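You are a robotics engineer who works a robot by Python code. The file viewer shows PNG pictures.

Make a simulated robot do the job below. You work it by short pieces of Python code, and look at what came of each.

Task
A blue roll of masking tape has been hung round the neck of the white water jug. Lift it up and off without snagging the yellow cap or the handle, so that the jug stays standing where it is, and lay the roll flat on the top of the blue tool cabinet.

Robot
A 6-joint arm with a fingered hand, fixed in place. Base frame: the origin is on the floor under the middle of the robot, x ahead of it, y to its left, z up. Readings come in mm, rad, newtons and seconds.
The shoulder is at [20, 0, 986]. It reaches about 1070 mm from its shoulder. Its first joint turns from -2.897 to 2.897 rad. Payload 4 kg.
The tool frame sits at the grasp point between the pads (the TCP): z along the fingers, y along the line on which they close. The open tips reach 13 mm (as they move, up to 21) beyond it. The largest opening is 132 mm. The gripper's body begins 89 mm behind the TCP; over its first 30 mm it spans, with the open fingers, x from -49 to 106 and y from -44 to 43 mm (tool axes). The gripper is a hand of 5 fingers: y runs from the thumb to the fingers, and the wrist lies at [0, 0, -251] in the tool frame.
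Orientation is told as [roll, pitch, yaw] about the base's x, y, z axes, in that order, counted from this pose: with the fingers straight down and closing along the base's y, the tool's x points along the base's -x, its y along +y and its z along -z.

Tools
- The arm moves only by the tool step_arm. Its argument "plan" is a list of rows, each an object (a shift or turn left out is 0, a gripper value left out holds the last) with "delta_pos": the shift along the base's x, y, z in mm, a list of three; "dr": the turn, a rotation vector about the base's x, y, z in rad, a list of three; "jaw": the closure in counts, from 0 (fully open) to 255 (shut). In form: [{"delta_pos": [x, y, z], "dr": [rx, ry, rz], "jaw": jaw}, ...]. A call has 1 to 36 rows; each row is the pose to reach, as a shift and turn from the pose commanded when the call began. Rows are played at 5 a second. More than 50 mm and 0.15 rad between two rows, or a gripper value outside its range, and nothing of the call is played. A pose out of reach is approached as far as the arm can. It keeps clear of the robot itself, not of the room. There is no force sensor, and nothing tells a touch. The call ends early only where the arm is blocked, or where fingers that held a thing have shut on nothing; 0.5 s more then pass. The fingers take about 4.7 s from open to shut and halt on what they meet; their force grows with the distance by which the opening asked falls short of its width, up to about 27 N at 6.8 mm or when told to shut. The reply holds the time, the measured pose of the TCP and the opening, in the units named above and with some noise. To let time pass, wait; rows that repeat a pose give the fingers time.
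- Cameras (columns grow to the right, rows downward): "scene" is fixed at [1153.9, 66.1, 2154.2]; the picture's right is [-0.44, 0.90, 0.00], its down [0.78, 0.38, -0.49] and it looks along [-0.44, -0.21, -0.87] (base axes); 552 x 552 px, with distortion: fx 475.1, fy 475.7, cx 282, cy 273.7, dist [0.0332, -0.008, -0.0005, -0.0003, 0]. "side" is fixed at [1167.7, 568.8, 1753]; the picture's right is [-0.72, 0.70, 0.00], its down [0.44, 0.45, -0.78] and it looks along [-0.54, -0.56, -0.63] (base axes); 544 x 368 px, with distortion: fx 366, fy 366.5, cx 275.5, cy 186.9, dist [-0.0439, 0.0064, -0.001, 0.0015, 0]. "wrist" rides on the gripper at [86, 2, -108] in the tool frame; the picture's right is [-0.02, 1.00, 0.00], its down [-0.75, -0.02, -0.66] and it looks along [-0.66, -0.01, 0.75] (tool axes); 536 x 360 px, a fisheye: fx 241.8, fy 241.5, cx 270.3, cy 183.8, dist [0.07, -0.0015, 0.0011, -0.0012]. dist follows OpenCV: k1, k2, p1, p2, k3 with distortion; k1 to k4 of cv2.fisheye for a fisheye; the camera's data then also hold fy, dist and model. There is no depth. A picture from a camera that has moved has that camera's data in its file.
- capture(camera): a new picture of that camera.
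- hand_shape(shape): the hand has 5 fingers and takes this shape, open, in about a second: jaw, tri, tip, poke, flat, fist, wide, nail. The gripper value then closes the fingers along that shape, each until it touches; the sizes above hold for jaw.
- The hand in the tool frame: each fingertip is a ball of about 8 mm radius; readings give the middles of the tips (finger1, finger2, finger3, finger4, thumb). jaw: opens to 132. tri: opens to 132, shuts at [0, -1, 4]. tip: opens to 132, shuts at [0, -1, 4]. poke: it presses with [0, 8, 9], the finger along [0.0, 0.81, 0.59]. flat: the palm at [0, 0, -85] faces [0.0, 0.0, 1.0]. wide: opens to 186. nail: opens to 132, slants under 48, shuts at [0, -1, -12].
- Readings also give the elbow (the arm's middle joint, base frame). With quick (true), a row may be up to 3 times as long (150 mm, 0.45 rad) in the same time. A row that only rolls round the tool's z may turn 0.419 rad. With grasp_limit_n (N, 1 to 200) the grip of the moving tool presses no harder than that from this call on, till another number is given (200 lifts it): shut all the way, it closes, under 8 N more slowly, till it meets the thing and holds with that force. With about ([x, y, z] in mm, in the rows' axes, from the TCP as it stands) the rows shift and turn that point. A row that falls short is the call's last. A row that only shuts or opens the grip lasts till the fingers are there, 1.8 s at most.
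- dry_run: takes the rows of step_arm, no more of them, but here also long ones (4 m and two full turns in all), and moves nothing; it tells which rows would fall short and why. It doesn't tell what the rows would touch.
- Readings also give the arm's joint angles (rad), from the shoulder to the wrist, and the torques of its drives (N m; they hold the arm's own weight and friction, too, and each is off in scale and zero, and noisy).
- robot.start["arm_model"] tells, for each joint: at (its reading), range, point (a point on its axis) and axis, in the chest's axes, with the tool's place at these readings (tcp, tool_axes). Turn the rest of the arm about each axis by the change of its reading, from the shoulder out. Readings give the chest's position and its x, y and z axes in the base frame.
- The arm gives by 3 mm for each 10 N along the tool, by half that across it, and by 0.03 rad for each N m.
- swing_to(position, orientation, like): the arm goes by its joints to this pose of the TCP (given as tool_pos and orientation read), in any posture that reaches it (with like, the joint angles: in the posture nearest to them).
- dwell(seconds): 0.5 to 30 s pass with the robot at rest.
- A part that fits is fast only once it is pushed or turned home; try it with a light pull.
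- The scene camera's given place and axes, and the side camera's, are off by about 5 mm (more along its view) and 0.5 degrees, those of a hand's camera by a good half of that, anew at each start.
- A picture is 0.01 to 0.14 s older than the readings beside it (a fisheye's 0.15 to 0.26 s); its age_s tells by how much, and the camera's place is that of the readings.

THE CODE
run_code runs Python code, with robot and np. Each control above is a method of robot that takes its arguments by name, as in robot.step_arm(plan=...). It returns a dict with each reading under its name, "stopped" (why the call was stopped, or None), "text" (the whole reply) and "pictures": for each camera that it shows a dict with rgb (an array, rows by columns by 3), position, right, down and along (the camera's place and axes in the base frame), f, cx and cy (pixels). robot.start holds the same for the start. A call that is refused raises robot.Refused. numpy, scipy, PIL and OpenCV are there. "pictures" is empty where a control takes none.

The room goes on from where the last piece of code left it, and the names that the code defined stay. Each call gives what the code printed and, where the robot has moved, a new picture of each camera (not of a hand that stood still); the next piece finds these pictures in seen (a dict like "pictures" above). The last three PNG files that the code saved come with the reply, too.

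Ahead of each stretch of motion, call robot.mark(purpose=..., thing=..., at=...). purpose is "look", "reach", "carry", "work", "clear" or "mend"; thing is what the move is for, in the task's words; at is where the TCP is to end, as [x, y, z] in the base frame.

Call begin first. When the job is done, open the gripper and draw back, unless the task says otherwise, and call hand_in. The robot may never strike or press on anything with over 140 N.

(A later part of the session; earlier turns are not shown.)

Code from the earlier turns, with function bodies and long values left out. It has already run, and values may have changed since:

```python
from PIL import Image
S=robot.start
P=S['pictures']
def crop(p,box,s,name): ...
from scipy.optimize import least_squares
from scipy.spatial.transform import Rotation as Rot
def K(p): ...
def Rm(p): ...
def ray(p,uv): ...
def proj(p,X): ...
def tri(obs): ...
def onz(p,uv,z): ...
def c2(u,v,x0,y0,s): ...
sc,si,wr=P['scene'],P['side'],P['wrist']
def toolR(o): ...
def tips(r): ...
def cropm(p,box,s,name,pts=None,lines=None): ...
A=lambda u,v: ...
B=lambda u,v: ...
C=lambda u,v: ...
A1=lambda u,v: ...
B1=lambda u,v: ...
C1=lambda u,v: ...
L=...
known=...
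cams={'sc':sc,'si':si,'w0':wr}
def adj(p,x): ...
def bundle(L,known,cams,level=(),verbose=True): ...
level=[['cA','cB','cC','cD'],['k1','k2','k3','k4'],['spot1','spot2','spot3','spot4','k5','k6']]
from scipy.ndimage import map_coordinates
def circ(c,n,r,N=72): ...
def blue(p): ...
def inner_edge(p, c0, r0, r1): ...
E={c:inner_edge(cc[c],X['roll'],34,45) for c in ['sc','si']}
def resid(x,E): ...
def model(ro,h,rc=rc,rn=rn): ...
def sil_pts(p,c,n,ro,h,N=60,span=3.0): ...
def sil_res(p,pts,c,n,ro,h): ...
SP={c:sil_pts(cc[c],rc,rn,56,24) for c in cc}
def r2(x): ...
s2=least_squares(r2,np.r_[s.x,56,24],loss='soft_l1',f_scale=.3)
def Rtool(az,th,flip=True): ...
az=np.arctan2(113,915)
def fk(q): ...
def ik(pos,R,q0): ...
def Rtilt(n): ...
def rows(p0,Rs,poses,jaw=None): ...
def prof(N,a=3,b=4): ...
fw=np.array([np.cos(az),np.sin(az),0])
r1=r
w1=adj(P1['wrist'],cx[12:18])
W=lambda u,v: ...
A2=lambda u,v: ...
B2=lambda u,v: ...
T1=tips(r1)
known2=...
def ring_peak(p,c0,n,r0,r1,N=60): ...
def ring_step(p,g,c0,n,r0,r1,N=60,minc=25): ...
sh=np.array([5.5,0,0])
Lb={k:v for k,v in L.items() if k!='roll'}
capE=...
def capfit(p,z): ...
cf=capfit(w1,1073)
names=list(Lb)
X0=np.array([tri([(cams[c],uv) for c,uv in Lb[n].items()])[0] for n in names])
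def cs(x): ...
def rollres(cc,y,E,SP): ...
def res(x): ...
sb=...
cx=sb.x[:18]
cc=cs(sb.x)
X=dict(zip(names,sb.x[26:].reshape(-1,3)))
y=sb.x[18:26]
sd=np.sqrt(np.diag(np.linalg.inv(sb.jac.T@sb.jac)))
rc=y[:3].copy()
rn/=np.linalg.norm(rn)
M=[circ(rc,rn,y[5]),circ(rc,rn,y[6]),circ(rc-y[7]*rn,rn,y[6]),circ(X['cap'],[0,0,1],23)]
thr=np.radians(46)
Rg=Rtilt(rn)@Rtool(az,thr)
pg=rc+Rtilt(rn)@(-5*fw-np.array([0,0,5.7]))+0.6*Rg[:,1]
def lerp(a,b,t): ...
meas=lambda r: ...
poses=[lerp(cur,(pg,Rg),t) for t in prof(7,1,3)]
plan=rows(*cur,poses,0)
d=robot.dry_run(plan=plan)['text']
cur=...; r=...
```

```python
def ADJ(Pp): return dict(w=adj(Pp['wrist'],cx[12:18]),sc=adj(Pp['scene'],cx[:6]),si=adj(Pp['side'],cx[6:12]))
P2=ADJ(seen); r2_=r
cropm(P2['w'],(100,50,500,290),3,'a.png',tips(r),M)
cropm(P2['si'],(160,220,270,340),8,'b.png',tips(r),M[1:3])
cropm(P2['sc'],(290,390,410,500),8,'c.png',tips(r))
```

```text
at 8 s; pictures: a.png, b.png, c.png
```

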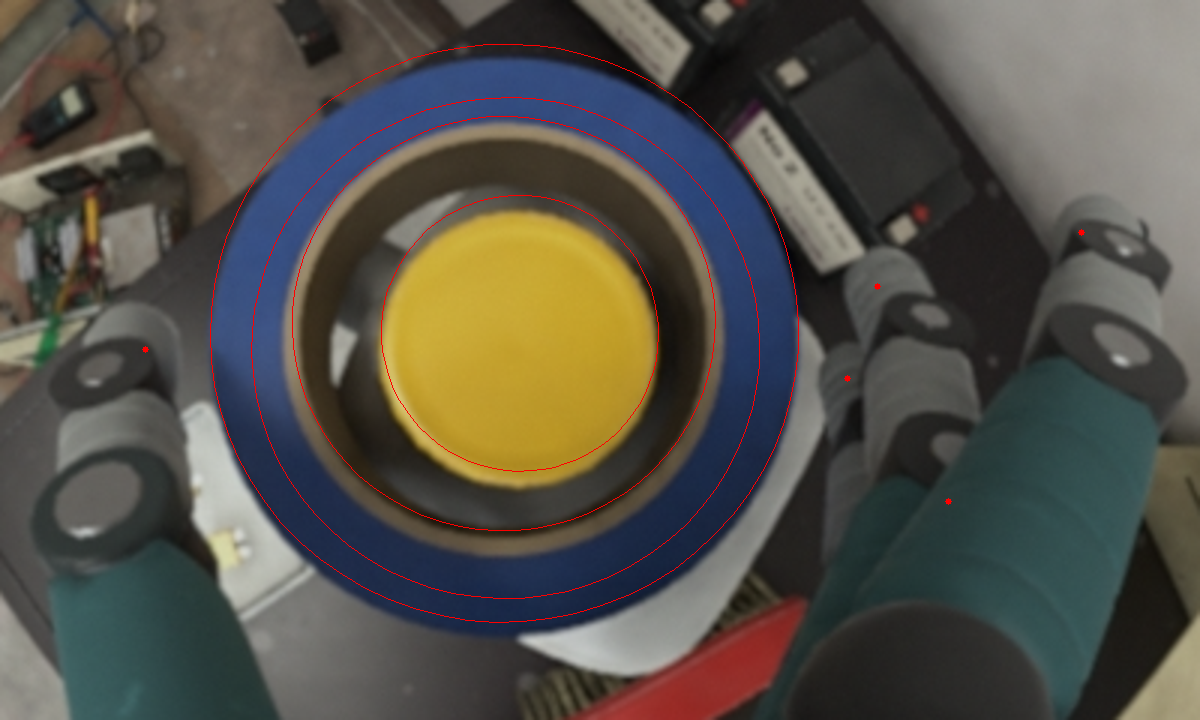

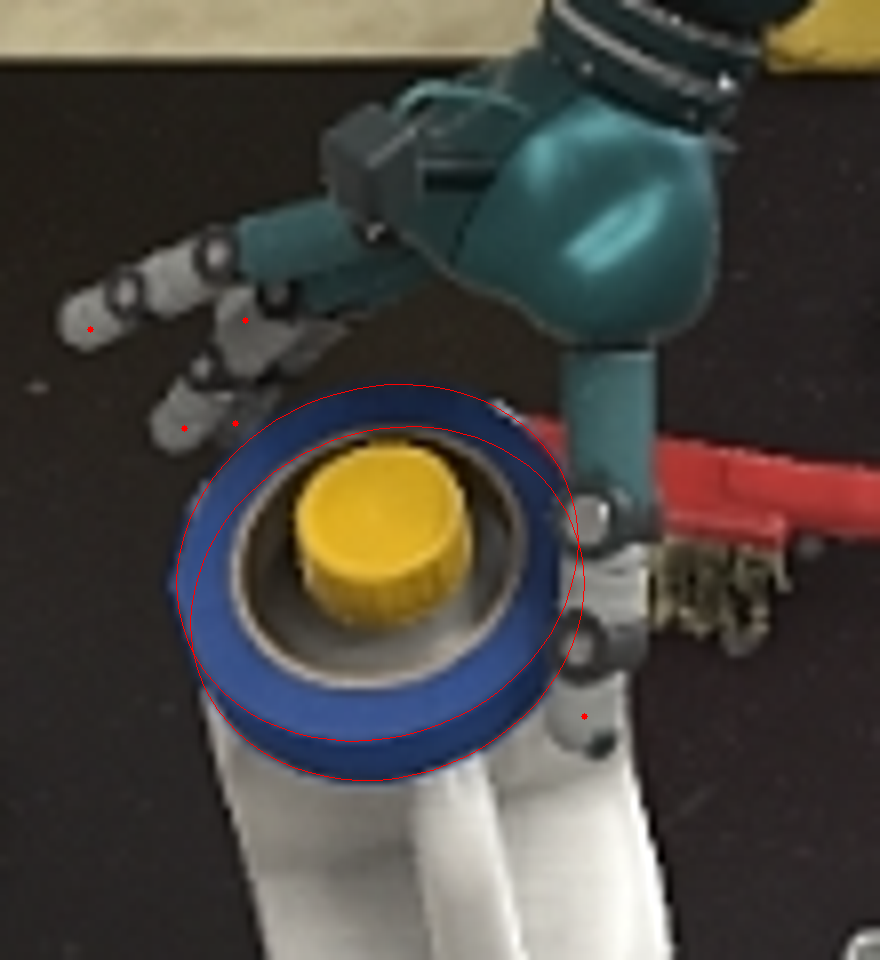

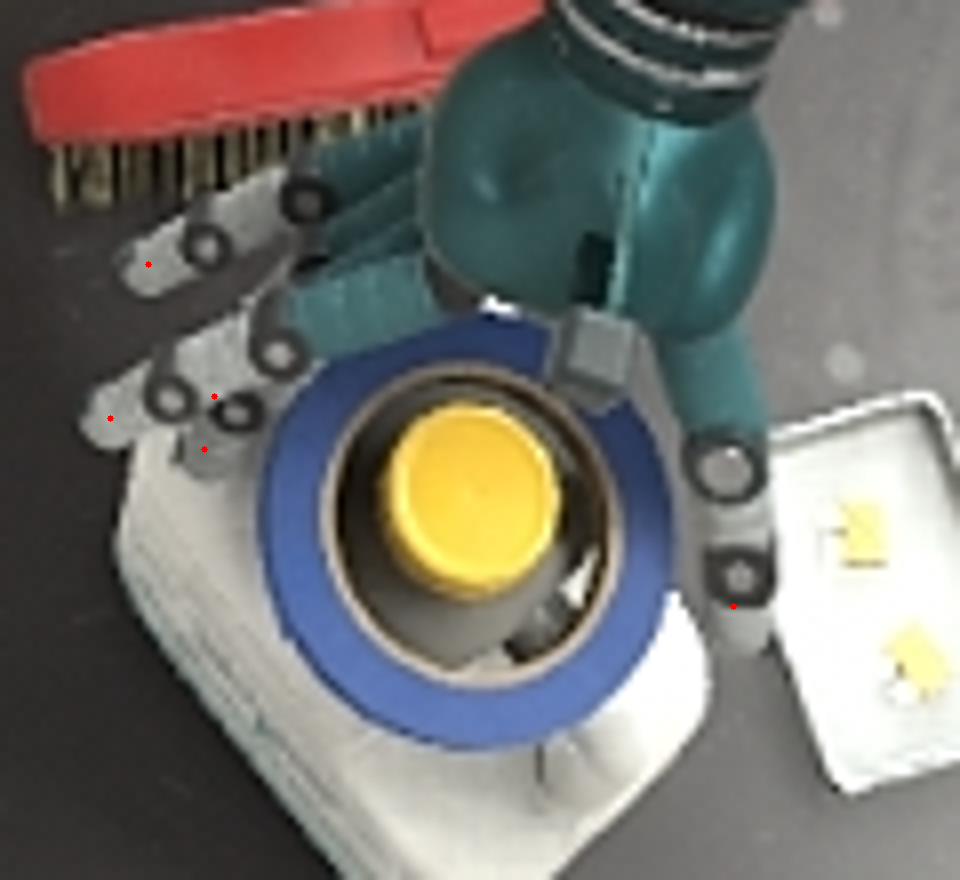

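```python
robot.mark(purpose="reach",thing="blue roll of masking tape",at=pg.round().tolist())
r=robot.step_arm(plan=[dict(jaw=60)],grasp_limit_n=15); print(r['text'])
print('tips below top',(rc-tips(r))@rn, 'radial',np.linalg.norm(np.cross(tips(r)-rc,rn),axis=1))
```

```text
time: 9.8
tool_pos: [933.9, 112.2, 1054.1]
orientation: [0.084, 0.736, -2.958]
width: 106.5
shape: tri
fingertips: [[35.1, 89.9, -2.3], [11.5, 58.4, 5.7], [-11.8, 59.0, 5.9], [-34.5, 90.4, -2.6], [0.7, -61.8, 3.3]]
joint angles: [-0.147, 0.953, 0.0, 0.663, 0.084, 0.785, 1.484]
joint torques: [0.26, -35.47, 0.68, -10.8, 0.11, -1.06, 0.05]
elbow: [410.6, 53.7, 1216.4]
joints allow a turn about the tool's z of: [1.396, -4.363]
chest position: [-0.8, -0.3, 985.0]
chest axes: [[1.0, 0.0, 0.0], [0.0, 1.0, 0.0], [0.0, 0.0, 1.0]]
tips below top [-19.693702     2.95923586  19.87206535  30.20872487   9.48624272] radial [91.83863907 59.16131975 60.20485491 96.14367239 61.43908254]
at 10 s; pictures: scene, wrist, side
```

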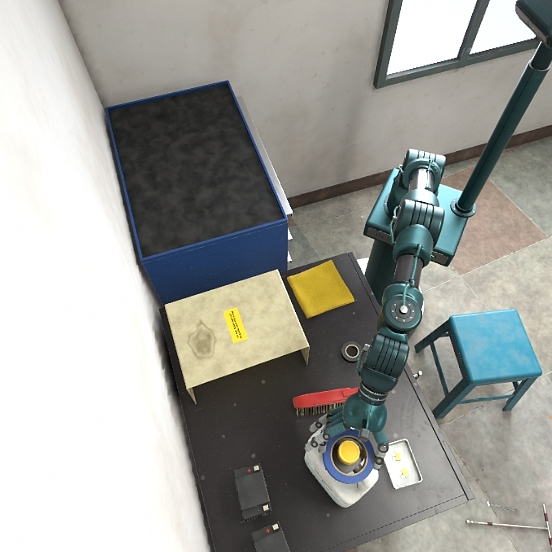

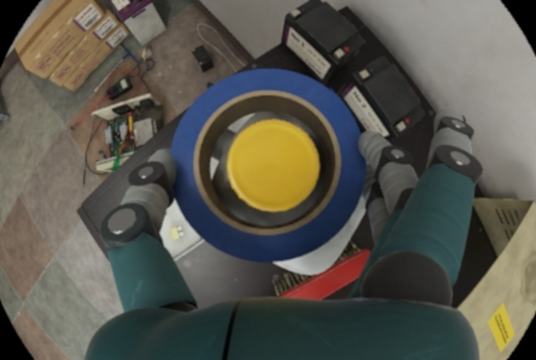

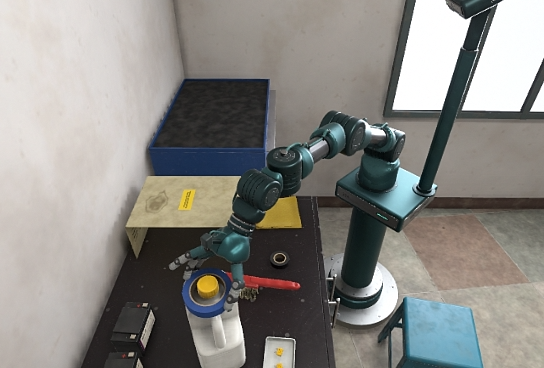

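```python
P3=ADJ(seen); r3=r
off=Rg.T@(rc-12*rn-pg)   # roll middle in the tool frame
Rl=Rtool(az,thr); m0=rc-12*rn; capxy=X['cap'][:2]
poses=[]
for h in [3,8,15,24,34,45,56,64,68]:
    u=np.clip((h-3)/21,0,1); R=lerp((pg,Rg),(pg,Rl),np.clip((h-3)/31,0,1))[1]
    m=np.r_[m0[:2]+(capxy-m0[:2])*u,m0[2]+h]; poses.append((m-R@off,R))
plan=rows(*cur,poses)
d=robot.dry_run(plan=plan)['text']; print(d)
if d.startswith('every'):
    robot.mark(purpose="carry",thing="blue roll of masking tape",at=poses[-1][0].round().tolist())
    r=robot.step_arm(plan=plan); print(r['text']); cur=poses[-1]
    print(cur[0],Rot.from_matrix(toolR(r['orientation'])@cur[1].T).as_rotvec())
```

```text
rows 9 max step [11.     0.029]
every row is in reach
fingertips at the last pose, as now bent (base frame): [[963.0, 23.0, 1150.0], [950.0, 53.0, 1128.0], [933.0, 51.0, 1110.0], [915.0, 17.0, 1100.0], [925.0, 171.0, 1121.0]]
time: 12.1
tool_pos: [930.0, 109.3, 1122.0]
orientation: [0.0, 0.8, -3.02]
width: 109.8
shape: tri
fingertips: [[35.6, 80.2, 3.2], [12.2, 57.6, 5.1], [-11.8, 59.0, 5.9], [-34.8, 79.8, 2.1], [0.7, -61.8, 3.3]]
joint angles: [-0.119, 0.902, 0.0, 0.609, -0.005, 0.831, 1.573]
joint torques: [0.25, -35.53, 0.66, -11.47, -0.04, -1.21, 0.07]
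elbow: [399.8, 42.5, 1234.8]
joints allow a turn about the tool's z of: [1.396, -4.538]
chest position: [-0.8, -0.3, 985.0]
chest axes: [[1.0, 0.0, 0.0], [0.0, 1.0, 0.0], [0.0, 0.0, 1.0]]
[ 930.46900908  109.48490845 1123.51523563] [-0.00034768  0.00283018 -0.00128245]
at 12 s; pictures: scene, wrist, side
```

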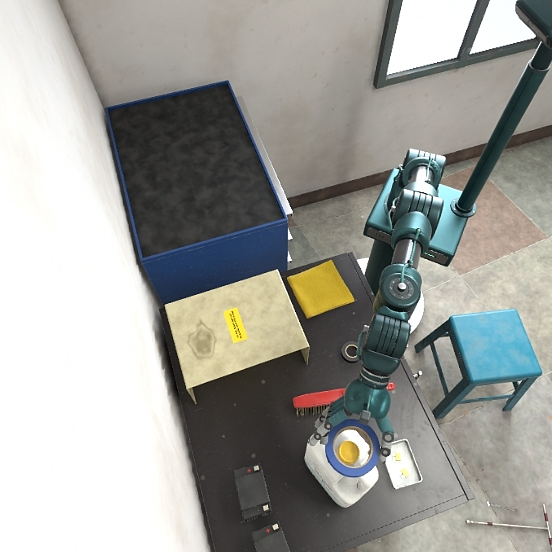

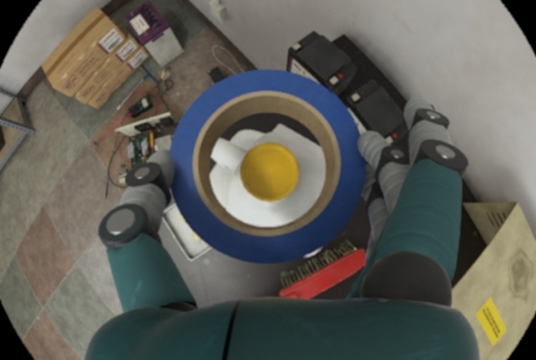

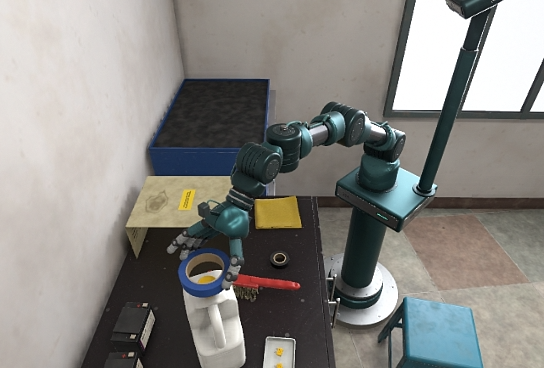

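```python
P4=ADJ(seen); r4=r
def fit_roll(Pc,c0,n0,use=('w',),span=4,it=2):
    for _ in range(it):
        Es={k:ring_peak(Pc[k],c0,n0,37,43) for k in use if k=='w'}
        Ss={k:sil_pts(Pc[k],c0,n0,55.9,23.5,span=span if k=='w' else 2.5) for k in use}
        Ss={k:v for k,v in Ss.items() if len(v)}
        f=lambda x:np.array(rollres(Pc,np.r_[x,39.35,55.9,23.5],Es,Ss))
        s=least_squares(f,np.r_[c0,n0[:2]/n0[2]],loss='soft_l1',x_scale=[1,1,1,.01,.01])
        c0=s.x[:3]; n0=np.r_[s.x[3:],1]; n0/=np.linalg.norm(n0)
    print('pts',{k:len(v) for k,v in Es.items()},{k:len(v) for k,v in Ss.items()},'rms',s.fun.std().round(2))
    return c0,n0
pm,Rmz=meas(r)
c4,n4=fit_roll(P4,pm+2.5*fw+[0,0.5,7],np.array([0,0,1.]),use=('w','si','sc'))
ct=Rmz.T@(c4-pm); nt=Rmz.T@n4; print(c4,n4,ct,nt,'tips below top',(c4-tips(r))@n4)
Mm=lambda c,n:[circ(c,n,39.35),circ(c,n,55.9),circ(c-24*n,n,55.9)]
cropm(P4['w'],(100,50,500,290),3,'a.png',tips(r),Mm(c4,n4)+[circ(X['cap'],[0,0,1],23)])
cropm(P4['si'],(160,200,270,368),6,'b.png',tips(r),Mm(c4,n4)[1:])
print('mat B',tri([(cc['sc'],A1(549,98)),(cc['si'],B1(826,131))]))
print('mat A',tri([(cc['sc'],A1(76,208)),(cc['si'],B1(332,129))]))
e1=(X['cD']-X['cC']);e1/=np.linalg.norm(e1); e2=(X['cB']-X['cC']);e2/=np.linalg.norm(e2)
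def rect(i,dz): return np.array([X['cC']+i*(e1+e2),X['cD']+i*(-e1+e2),X['cA']+i*(-e1-e2),X['cB']+i*(e1-e2),X['cC']+i*(e1+e2)])+[0,0,dz]
crop(sc,(205,72,245,102),24,'c.png')
```

```text
pts {'w': 57} {'w': 43, 'si': 47, 'sc': 52} rms 0.82
[ 931.04183148  111.6534746  1129.31458705] [0.0051791  0.0098583  0.99993799] [ 6.1665377  -2.2097311  -4.14949882] [ 0.72172636 -0.00915732 -0.69211791] tips below top [-15.40153372   2.59493179  20.48287907  34.64300959   8.55558882]
mat B (array([ -96.91762783, -783.99150986,  961.51792912]), [array([-0.4,  0.5]), array([ 0.3, -0.2])])
mat A (array([  217.332356  , -1090.36412418,   964.43013052]), [array([-0.2,  0.3]), array([ 0.2, -0.1])])
at 12 s; pictures: a.png, b.png, c.png
```

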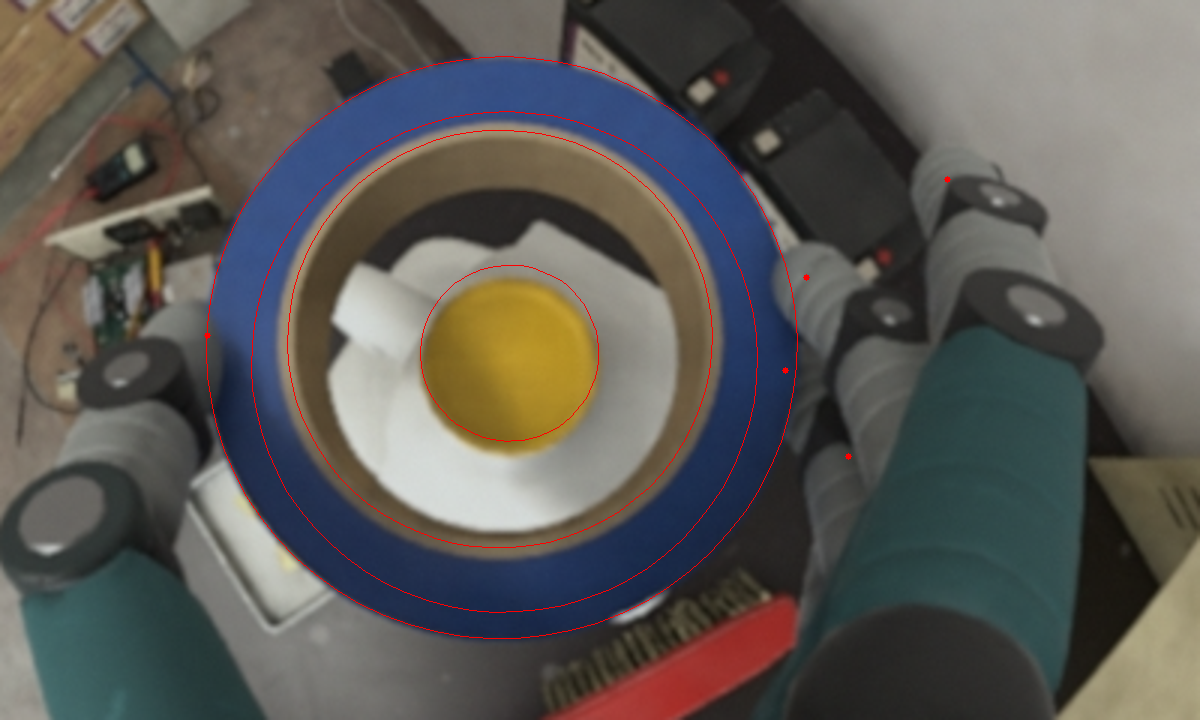

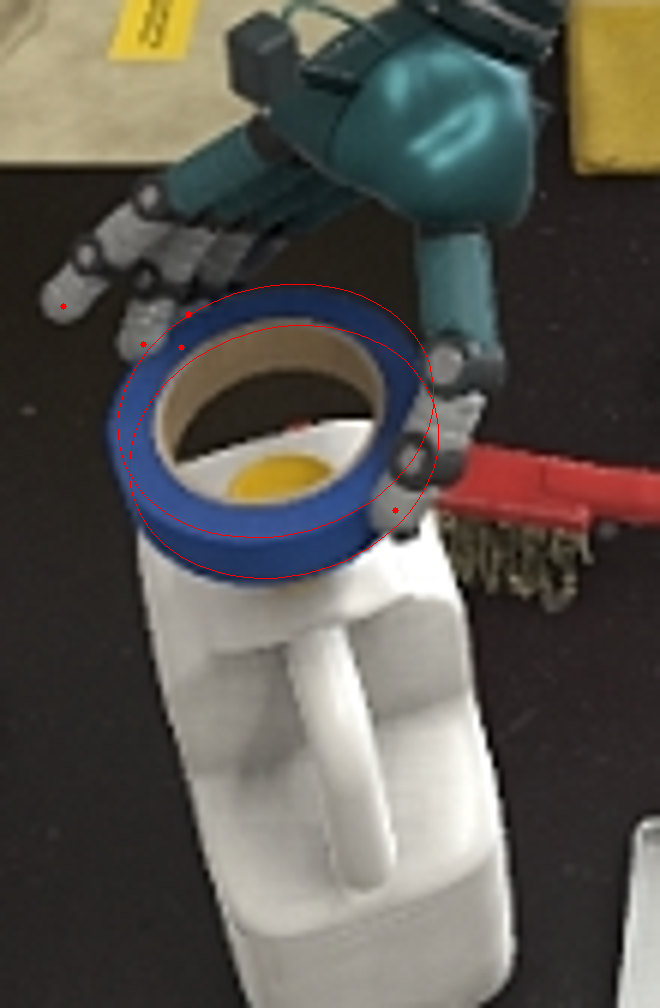

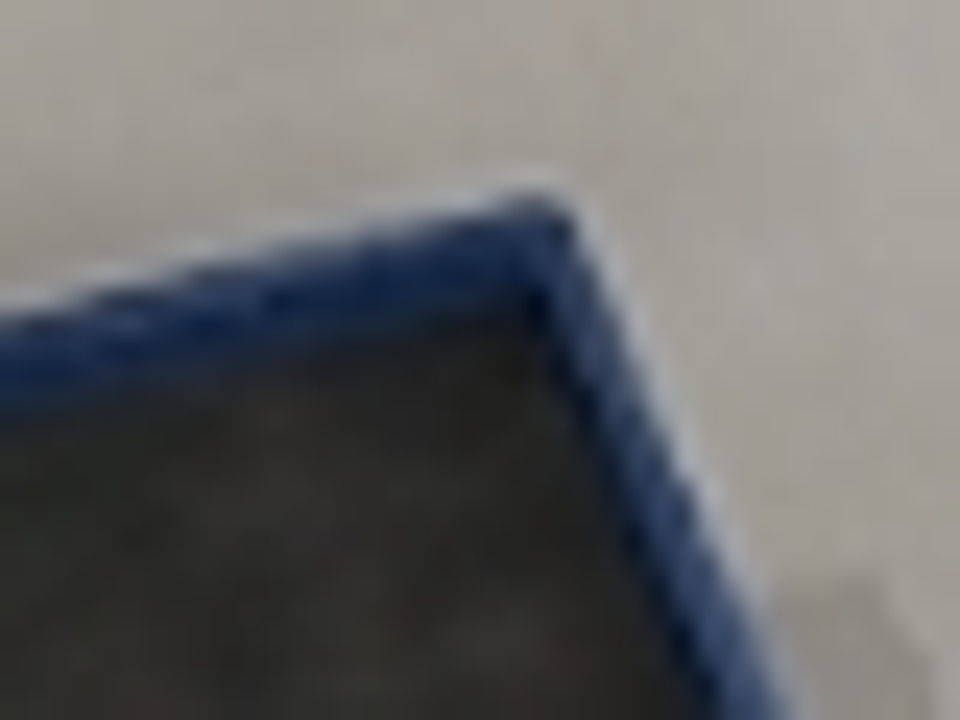

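```python
def lowest(R,ct,nt,ft):
    n=R@nt; cb=R@(ct-24*nt); zr=cb[2]-55.9*np.hypot(n[0],n[1]); zf=(np.array(ft)@R.T)[:,2]-8
    return zr,zf
tgt=X['cC']+185*e1+210*e2; zmat=961.
azp=np.arctan2(tgt[1],tgt[0]-20)
def placeR(azp,ct,nt,ft,clear=1.5):
    Rb=Rtool(azp,thr); Rb=Rtilt(Rb@nt).T@Rb
    dv=Rb@(np.array(ft[3])-ct); dv[2]=0; dv/=np.linalg.norm(dv)
    for a in np.arange(0,.3,.002):
        R=Rot.from_rotvec(a*np.cross(dv,[0,0,1])).as_matrix()@Rb; zr,zf=lowest(R,ct,nt,ft)
        if zf.min()-zr>=clear: return R,a,zr,zf
Rp,a,zr,zf=placeR(azp,ct,nt,r['fingertips']); print(np.degrees(a),zr,zf)
pp=np.r_[(tgt-Rp@ct)[:2],zmat-zr]; print(pp)
above=pp+[0,0,30]
def cyl(p): return np.hypot(p[0]-20,p[1]),np.arctan2(p[1],p[0]-20)
(ra,aa),(rb,ab)=cyl(cur[0]),cyl(above)
Ra=Rot.from_euler('z',-aa).as_matrix()@cur[1]; Rb_=Rot.from_euler('z',-ab).as_matrix()@Rp
tt=np.linspace(0,1,400); Bz=lambda a,b,c,d:(1-tt)**3*a+3*(1-tt)**2*tt*b+3*(1-tt)*tt**2*c+tt**3*d
us=Bz(0,.15,.95,1); zs=Bz(cur[0][2],cur[0][2]+25,above[2]+130,above[2])
rr=ra+(rb-ra)*us; an=aa+(ab-aa)*us; Q=np.c_[20+rr*np.cos(an),rr*np.sin(an),zs]
sl=np.r_[0,np.cumsum(np.linalg.norm(np.diff(Q,axis=0),axis=1))]
poses=[]
for t in prof(27,4,6):
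    u=np.interp(t*sl[-1],sl,us); p=np.array([np.interp(t*sl[-1],sl,Q[:,k]) for k in range(3)])
    poses.append((p,Rot.from_euler('z',aa+(ab-aa)*u).as_matrix()@lerp((p,Ra),(p,Rb_),u)[1]))
plan=rows(*cur,poses); q=np.array(r['joint angles'])
for p,R in poses[::2]:
    q,e=ik(p,R,q); print(np.round(p),np.round(q,2),round(e,2))
print(robot.dry_run(plan=plan)['text'])
```

```text
8.250592249883855 -24.85301788241511 [ 24.50243854   4.15218468 -12.73565191 -23.15132731 -17.83071614]
[ 345.5778219  -588.54488144  985.85301788]
rows 27 max step [45.53  0.06]
[ 930.  101. 1125.] [-0.11  0.89  0.    0.62 -0.    0.82  1.57] 0.0
[ 923.   56. 1129.] [-0.06  0.85  0.    0.7   0.    0.79  1.56] 0.0
[ 906.  -24. 1133.] [0.02 0.78 0.   0.83 0.02 0.74 1.55] 0.0
[ 879. -111. 1135.] [0.12 0.71 0.   0.95 0.03 0.68 1.54] 0.0
[ 842. -194. 1136.] [0.22 0.65 0.   1.07 0.04 0.63 1.53] 0.0
[ 796. -273. 1134.] [0.32 0.59 0.   1.18 0.06 0.58 1.52] 0.0
[ 742. -346. 1131.] [0.42 0.53 0.   1.28 0.07 0.54 1.51] 0.0
[ 679. -412. 1126.] [0.53 0.48 0.   1.39 0.08 0.49 1.5 ] 0.0
[ 609. -470. 1117.] [0.63 0.44 0.   1.49 0.09 0.44 1.49] 0.0
[ 533. -518. 1105.] [0.74 0.39 0.   1.59 0.11 0.38 1.49] 0.0
[ 453. -556. 1085.] [0.85 0.36 0.   1.71 0.12 0.3  1.49] 0.0
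[ 390. -578. 1060.] [0.94 0.34 0.   1.81 0.13 0.22 1.5 ] 0.0
[ 355. -587. 1033.] [0.99 0.35 0.   1.88 0.13 0.14 1.51] 0.0
[ 346. -589. 1016.] [1.   0.37 0.   1.91 0.14 0.1  1.51] 0.0
every row is in reach
fingertips at the last pose, as now bent (base frame): [[292.0, -650.0, 1048.0], [302.0, -628.0, 1027.0], [291.0, -614.0, 1011.0], [262.0, -609.0, 1000.0], [400.0, -561.0, 1005.0]]
at 12 s; pictures: scene, wrist, side
```

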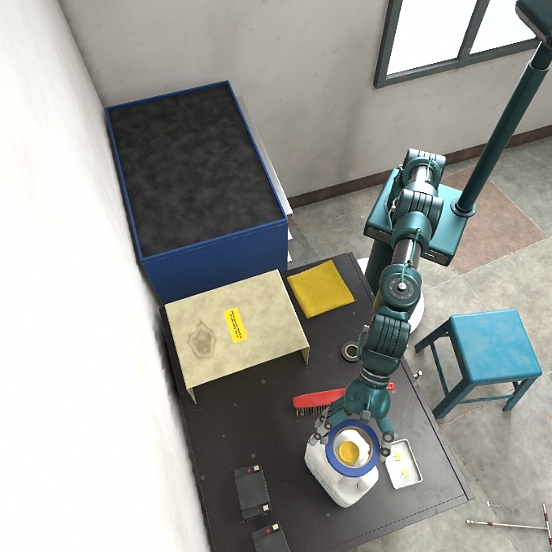

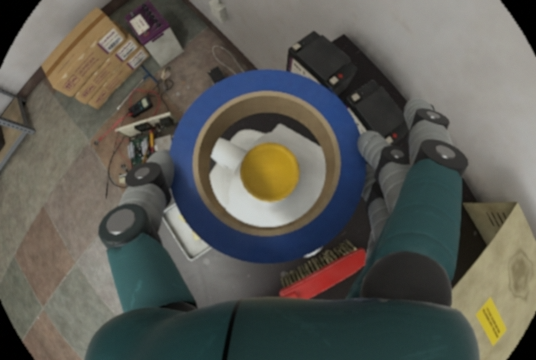

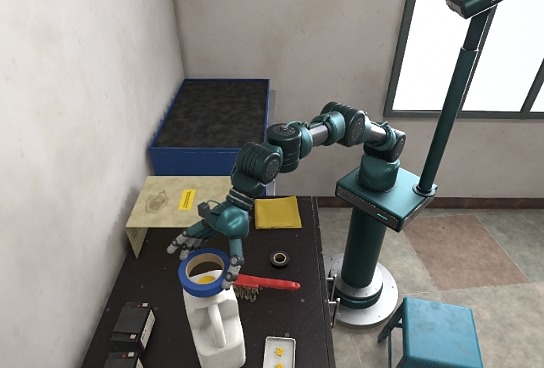

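```python
robot.mark(purpose="carry",thing="blue roll of masking tape",at=pp.round().tolist())
r=robot.step_arm(plan=plan); print(r['text']); cur=poses[-1]
print(cur[0],Rot.from_matrix(toolR(r['orientation'])@cur[1].T).as_rotvec())
```

```text
time: 17.9
tool_pos: [343.2, -588.7, 1016.9]
orientation: [0.173, 0.758, 2.202]
width: 109.7
shape: tri
fingertips: [[35.6, 80.2, 3.2], [12.2, 57.6, 5.1], [-11.8, 59.0, 5.9], [-34.8, 79.8, 2.1], [-0.1, -63.6, 3.4]]
joint angles: [1.005, 0.363, 0.0, 1.908, 0.127, 0.105, 1.51]
joint torques: [0.03, -22.32, 0.54, -9.59, 0.32, -1.2, 0.04]
elbow: [126.7, -170.1, 1394.7]
joints allow a turn about the tool's z of: [1.396, -4.363]
chest position: [-0.8, -0.3, 985.0]
chest axes: [[1.0, 0.0, 0.0], [0.0, 1.0, 0.0], [0.0, 0.0, 1.0]]
[ 345.5778219  -588.54488144 1015.85301788] [ 0.00205121 -0.00310068 -0.0007864 ]
at 18 s; pictures: scene, wrist, side
```

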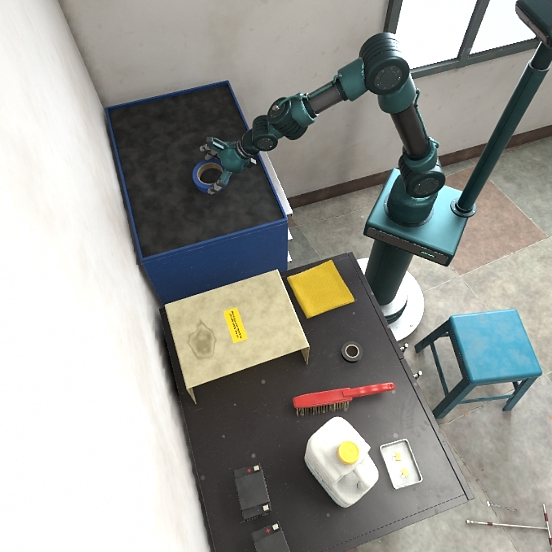

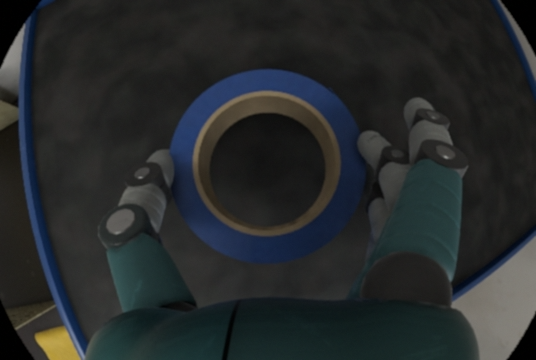

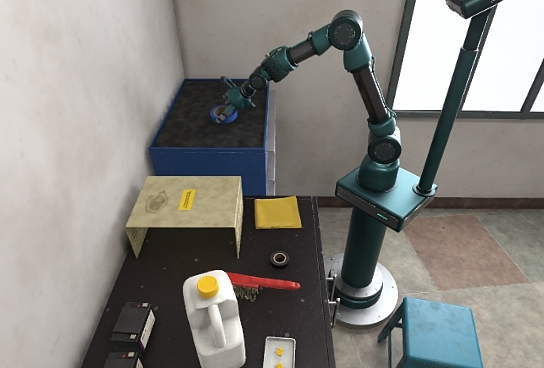

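```python
P5=ADJ(seen); r5=r; pm,Rmz=meas(r)
c5,n5=fit_roll(P5,pm+Rmz@ct,Rmz@nt,use=('w',))
print(Rmz.T@(c5-pm),Rmz.T@n5,ct,nt)
def dense(Pl): return np.vstack([np.linspace(Pl[i],Pl[i+1],60) for i in range(len(Pl)-1)])
w=dict(P5['w']); w['rgb']=np.clip(w['rgb']*1.7,0,255).astype(np.uint8)
cropm(w,(0,0,536,360),2,'a.png',None,[dense(rect(0,0)),dense(rect(8,-12))])
cropm(P5['sc'],(175,120,275,210),9,'b.png',tips(r),Mm(c5,n5)[1:])
crop(w,(0,0,130,360),4,'c.png')
```

```text
pts {'w': 59} {'w': 40} rms 0.92
[ 6.56638858 -2.52658683 -3.60893515] [ 0.72867321 -0.01938097 -0.68458727] [ 6.1665377  -2.2097311  -4.14949882] [ 0.72172636 -0.00915732 -0.69211791]
at 18 s; pictures: a.png, b.png, c.png
```

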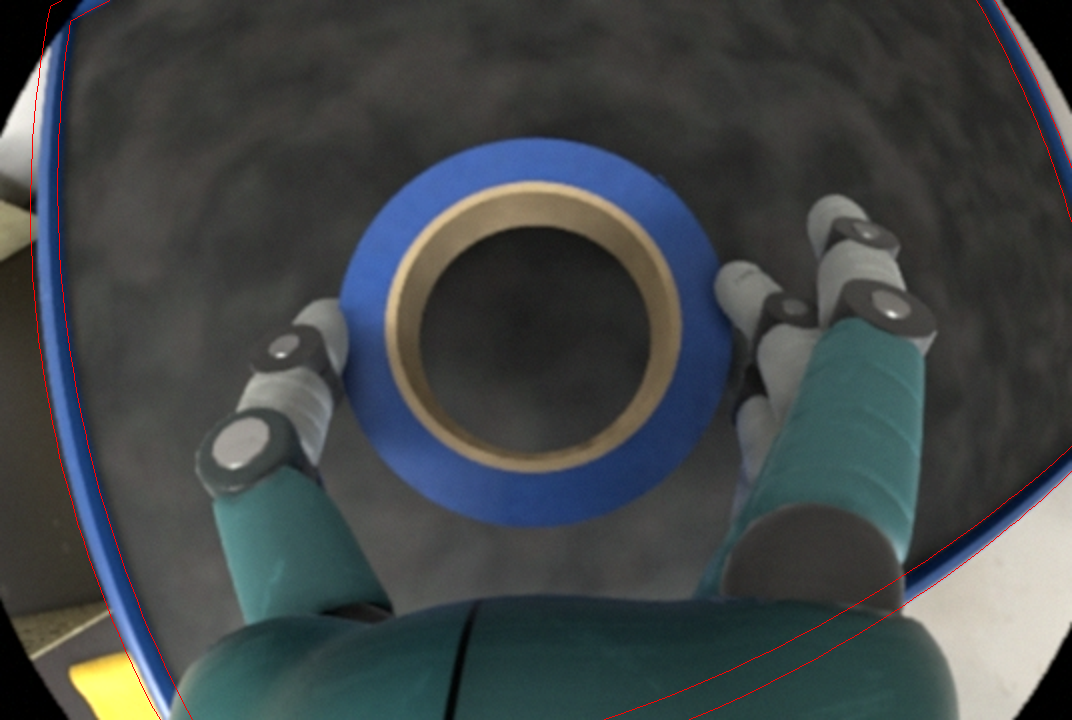

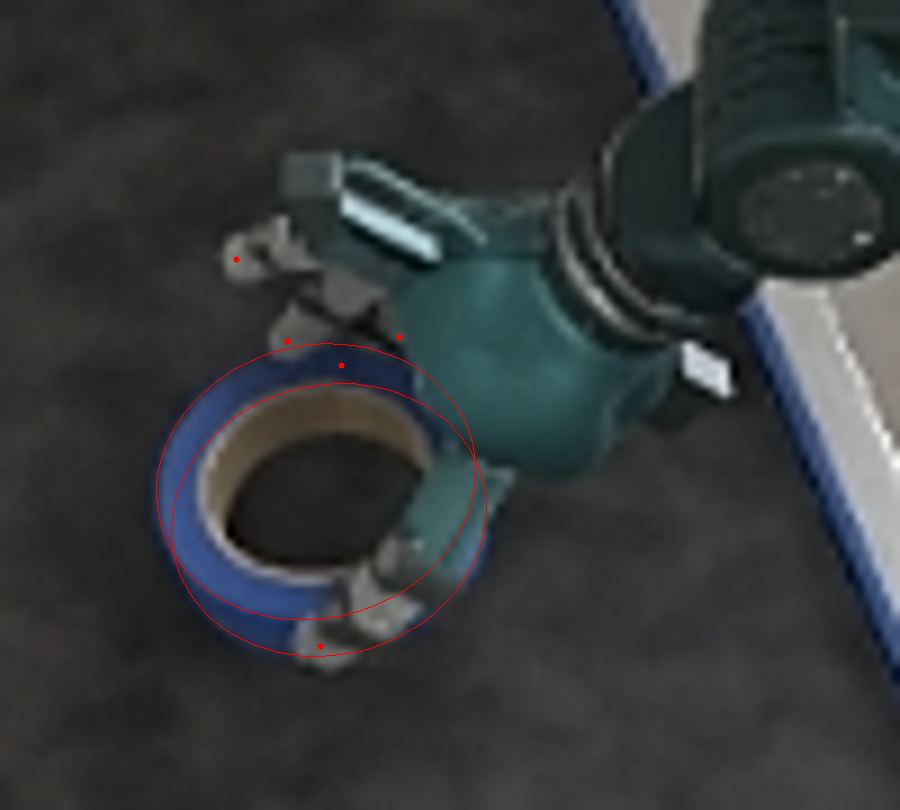

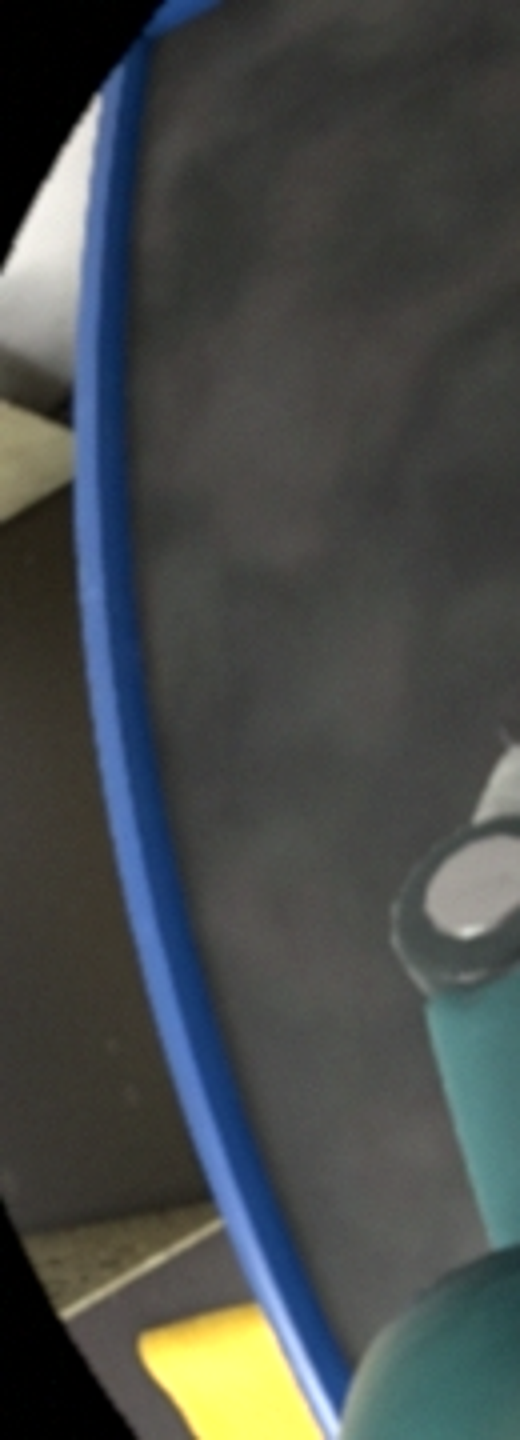

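```python
w=P5['w']; im=w['rgb'].astype(float); bl=im[...,2]-im[...,0]; lum=im.mean(2)
sides=[('CD',X['cC'],e1,e2,np.linspace(60,330,20)),('CB',X['cC'],e2,e1,np.linspace(390,620,14)),('BA',X['cB'],e1,-e2,np.linspace(260,390,10))]
obs=[]
for nm,o,ea,ein,ts in sides:
    for t in ts:
        uv=proj(w,o+t*ea+np.outer(np.linspace(-45,70,231),ein))
        if (uv<0).any() or (uv[:,0]>535).any() or (uv[:,1]>359).any(): continue
        b=map_coordinates(bl,[uv[:,1],uv[:,0]],order=1); g=map_coordinates(im[...,1],[uv[:,1],uv[:,0]],order=3)
        k=np.where(b>b.max()*.5)[0]; i0=k[0]; k2=np.where(b>b.max()*.38)[0]; i2=k2[-1]
        dg=np.diff(g); lo=i0+(i2-i0)//4; i1=lo+dg[lo:i2-(i2-i0)//5].argmin()
        obs.append((nm,o,ea,ein,uv[i0],uv[i1],uv[i2]))
print({n:sum(o[0]==n for o in obs) for n in ['CD','CB','BA']})
def f(x):
    r_=[]; Rr=Rot.from_rotvec(x[5:8]).as_matrix()
    for nm,o,ea,ein,a,b,c in obs:
        for uv,i,dz in [(a,0,0),(b,x[3],0),(c,x[3],-x[4])]:
            d=Rr@ray(w,uv)[0]; p=o+x[:3]+i*ein+[0,0,dz]-w['position']; n=np.cross(p,ea); n/=np.linalg.norm(n); r_.append(d@n*242/1.0)
    return np.r_[r_,x[5:8]/.005,x[:3]/5]
sf=least_squares(f,[0,0,0,8,12,0,0,0],x_scale=[1]*5+[.003]*3,loss='soft_l1')
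print(np.round(sf.x,4),np.round(np.sqrt(np.diag(np.linalg.inv(sf.jac.T@sf.jac))),4),sf.fun.std())
print('mat z',973.4+sf.x[2]-sf.x[4])
c6,n6=fit_roll(P5,c5,n5,use=('sc','si'),it=2); print(c5,c6)
print(lowest(Rmz,ct,nt,r['fingertips']),lowest(Rmz,Rmz.T@(c5-pm),Rmz.T@n5,r['fingertips']))
cropm(P5['si'],(195,65,275,135),10,'b.png',tips(r),Mm(c5,n5)[1:])
```

```text
{'CD': 9, 'CB': 10, 'BA': 7}
[-2.139  -1.1646 -0.999   7.3771  9.5819  0.0006  0.0007 -0.0003] [2.0205 2.4937 1.1475 0.6364 0.6183 0.0038 0.0043 0.004 ] 3.261170567267628
mat z 962.8190707815337
pts {} {'sc': 31, 'si': 30} rms 0.23
[ 347.25906924 -588.98274187 1023.6800831 ] [ 350.98975579 -584.09433269 1026.93835552]
(np.float64(-24.661435313504647), array([ 24.21047693,   3.93925941, -12.95731516, -23.45053328, -18.45158423])) (np.float64(-25.48097553663201), array([ 24.21047693,   3.93925941, -12.95731516, -23.45053328, -18.45158423]))
at 18 s; pictures: b.png
```

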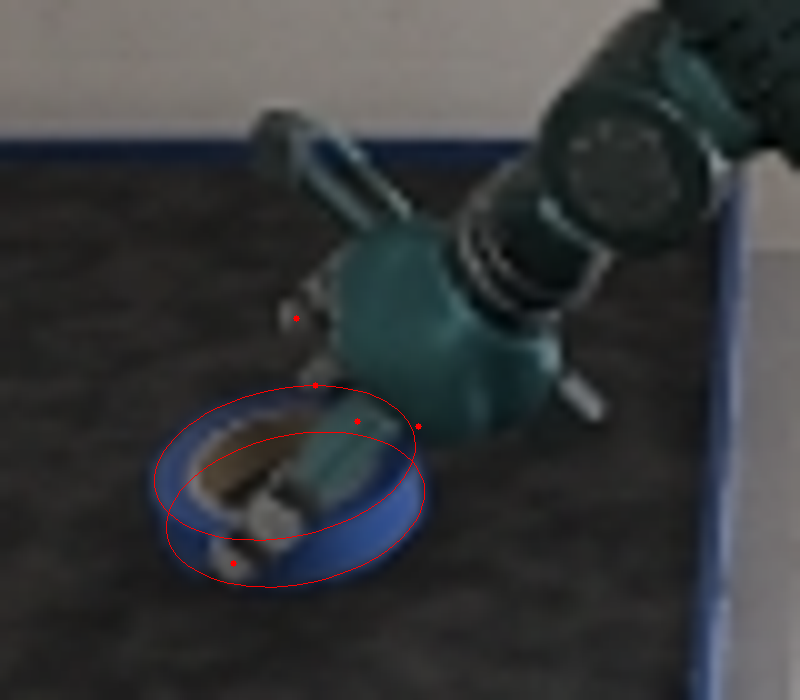

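```python
Qb,e=tri([(cc['sc'],c2(505,330,400,140,8)),(cc['si'],c2(345,210,330,50,10))]); qb=(Qb-S['tool_pos'])@toolR(S['orientation'])
Qn,e2_=tri([(P5['sc'],c2(700,385,175,120,9)),(P5['si'],c2(578,408,195,65,10))])
print(qb,e,pm+Rmz@qb,Qn,e2_)
if min((pm+Rmz@qb)[2],Qn[2])-30-22>975:
    poses=[(cur[0]-[0,0,h],cur[1]) for h in [7,15,22,26.5,29,30]]
    robot.mark(purpose="carry",thing="blue roll of masking tape",at=poses[-1][0].round().tolist())
    r=robot.step_arm(plan=rows(*cur,poses)); print(r['text']); cur=poses[-1]
```

```text
[ -58.89417034    1.50871033 -120.81047601] [array([ 0.3, -0.2]), array([-0.3,  0.2])] [ 285.1650275  -476.58223671 1063.02504462] [ 287.88430832 -465.70978792 1071.14512027] [array([ 0., -0.]), array([-0.,  0.])]
rows 6 max step [8. 0.]
time: 19.3
tool_pos: [344.0, -590.6, 988.6]
orientation: [0.168, 0.761, 2.199]
width: 109.8
shape: tri
fingertips: [[35.6, 80.2, 3.2], [12.2, 58.4, 6.8], [-11.8, 59.0, 5.9], [-34.8, 79.8, 2.1], [-0.5, -62.1, 5.0]]
joint angles: [1.005, 0.403, 0.0, 1.944, 0.124, 0.028, 1.52]
joint torques: [0.2, -19.15, 0.6, -7.2, 0.09, -0.68, 0.0]
elbow: [134.4, -181.8, 1387.6]
joints allow a turn about the tool's z of: [1.396, -4.538]
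chest position: [-0.8, -0.3, 985.0]
chest axes: [[1.0, 0.0, 0.0], [0.0, 1.0, 0.0], [0.0, 0.0, 1.0]]
at 19 s; pictures: scene, wrist, side
```

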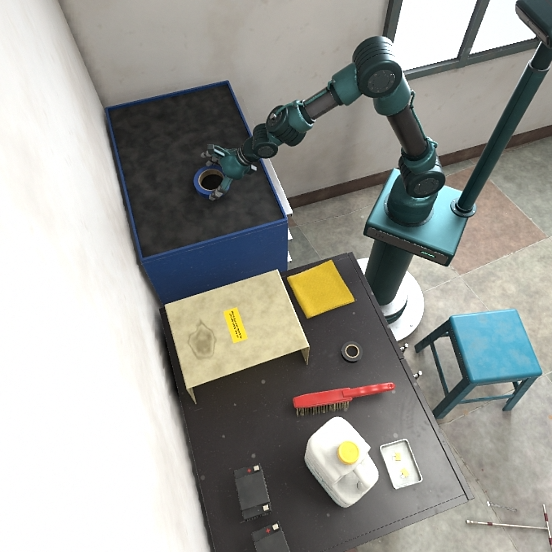

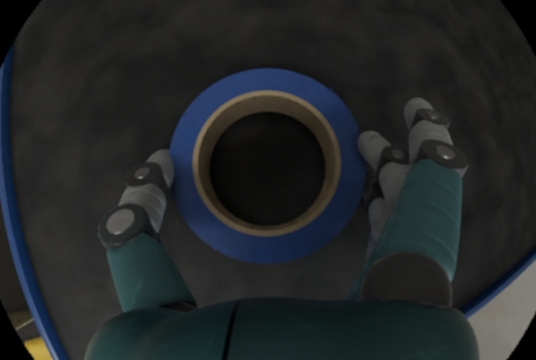

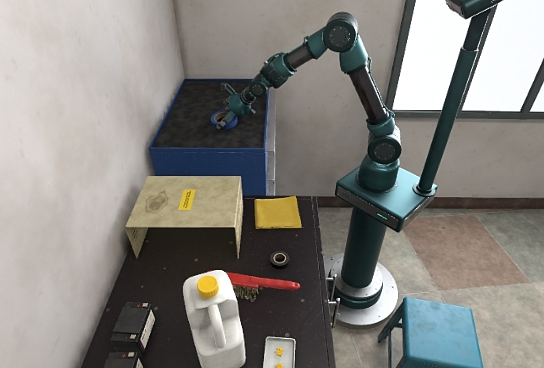

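```python
robot.mark(purpose="clear",thing="blue roll of masking tape",at=cur[0].round().tolist())
r=robot.step_arm(plan=[dict(jaw=j) for j in (46,39,32,0)]); print(r['text'])
```

```text
time: 21.2
tool_pos: [342.9, -588.5, 986.3]
orientation: [0.173, 0.758, 2.202]
width: 130.3
shape: tri
fingertips: [[34.7, 97.6, -6.7], [12.1, 74.0, 5.3], [-11.4, 74.2, 4.9], [-35.0, 96.9, -6.2], [-0.6, -75.3, 3.0]]
joint angles: [1.004, 0.405, 0.0, 1.944, 0.129, 0.028, 1.52]
joint torques: [0.23, -21.97, 0.69, -8.54, 0.22, -1.04, 0.06]
elbow: [136.4, -182.9, 1386.8]
joints allow a turn about the tool's z of: [1.396, -4.538]
chest position: [-0.8, -0.3, 985.0]
chest axes: [[1.0, 0.0, 0.0], [0.0, 1.0, 0.0], [0.0, 0.0, 1.0]]
at 21 s; pictures: scene, wrist, side
```

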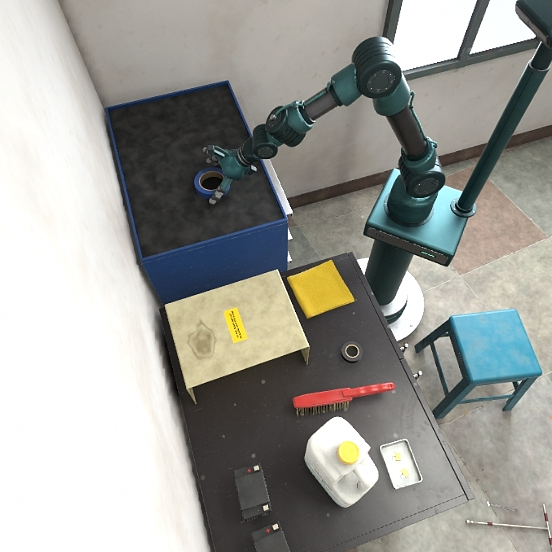

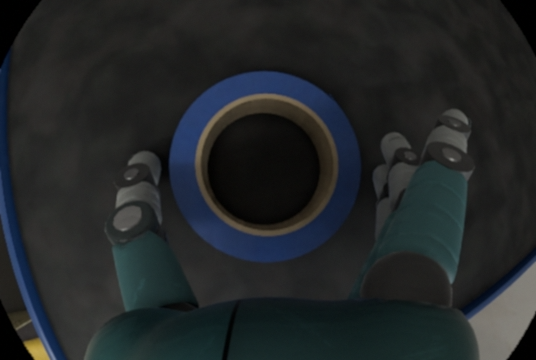

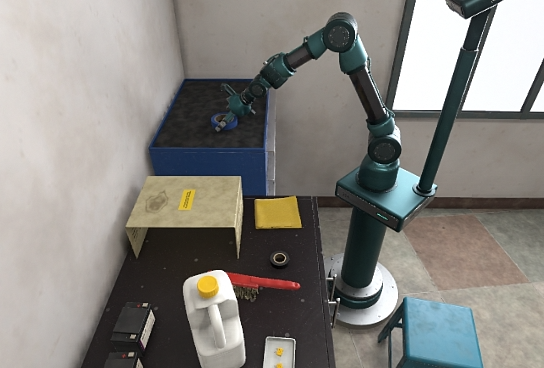

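```python
back=-np.array([np.cos(azp),np.sin(azp),0])
end=(cur[0]+back*50+[0,0,140],cur[1])
poses=[lerp(cur,end,t) for t in prof(7,2,2)]
plan=rows(*cur,poses); d=robot.dry_run(plan=plan)['text']; print(d)
if d.startswith('every'):
    robot.mark(purpose="clear",thing="blue roll of masking tape",at=end[0].round().tolist())
    r=robot.step_arm(plan=plan); print(r['text']); cur=poses[-1]
```

```text
rows 7 max step [29.732  0.   ]
every row is in reach
fingertips at the last pose, as now bent (base frame): [[250.0, -608.0, 1167.0], [263.0, -591.0, 1140.0], [253.0, -577.0, 1123.0], [220.0, -567.0, 1119.0], [387.0, -510.0, 1114.0]]
time: 23.1
tool_pos: [320.6, -543.9, 1125.7]
orientation: [0.173, 0.758, 2.202]
width: 130.4
shape: tri
fingertips: [[35.6, 103.2, -11.9], [12.1, 74.0, 5.3], [-11.4, 74.2, 4.9], [-34.7, 102.8, -11.4], [-0.6, -75.3, 3.0]]
joint angles: [0.991, 0.159, 0.0, 1.873, 0.147, 0.344, 1.484]
joint torques: [0.19, -15.77, 0.62, -10.33, 0.19, -1.11, 0.06]
elbow: [79.1, -92.2, 1426.3]
joints allow a turn about the tool's z of: [1.396, -4.363]
chest position: [-0.8, -0.3, 985.0]
chest axes: [[1.0, 0.0, 0.0], [0.0, 1.0, 0.0], [0.0, 0.0, 1.0]]
at 23 s; pictures: scene, wrist, side
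```

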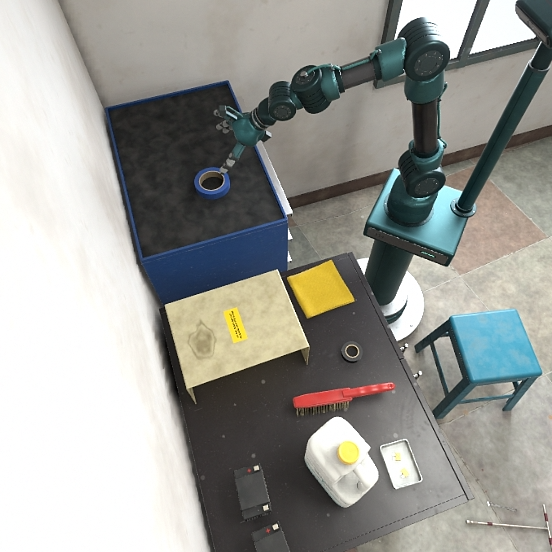

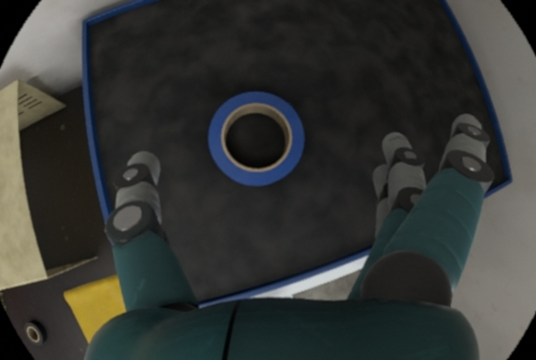

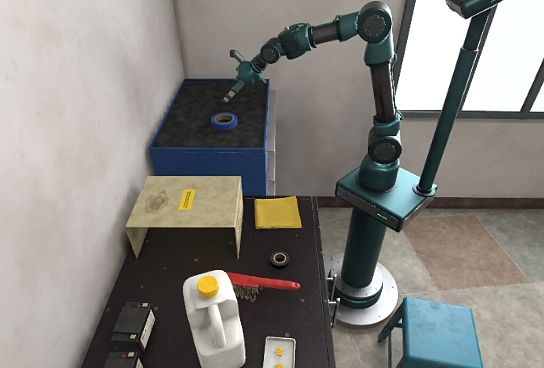

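```python
P6=ADJ(seen); c0=onz(P6['w'],[256.5,137],988)[0]
c7,n7=fit_roll(P6,c0,np.array([0,0,1.]),use=('sc','si'),it=3); print(c7,np.degrees(np.arccos(n7[2])))
for k,box in [('scene',(290,400,400,520)),('side',(165,255,275,368))]:
    a,b=[np.array(Image.fromarray(p[k]['rgb']).crop(box)) for p in (P,seen)]
    Image.fromarray(np.hstack([a,b])).resize((a.shape[1]*10,a.shape[0]*5),Image.BICUBIC).save(k+'.png')
cropm(P6['si'],(195,85,255,140),12,'c.png',None,Mm(c7,np.array([0,0,1.]))[1:])
```

```text
pts {} {'sc': 58, 'si': 42} rms 0.21
[ 347.31752833 -587.41771045  989.9513243 ] 2.9612764888932377
at 23 s; pictures: scene.png, side.png, c.png
```

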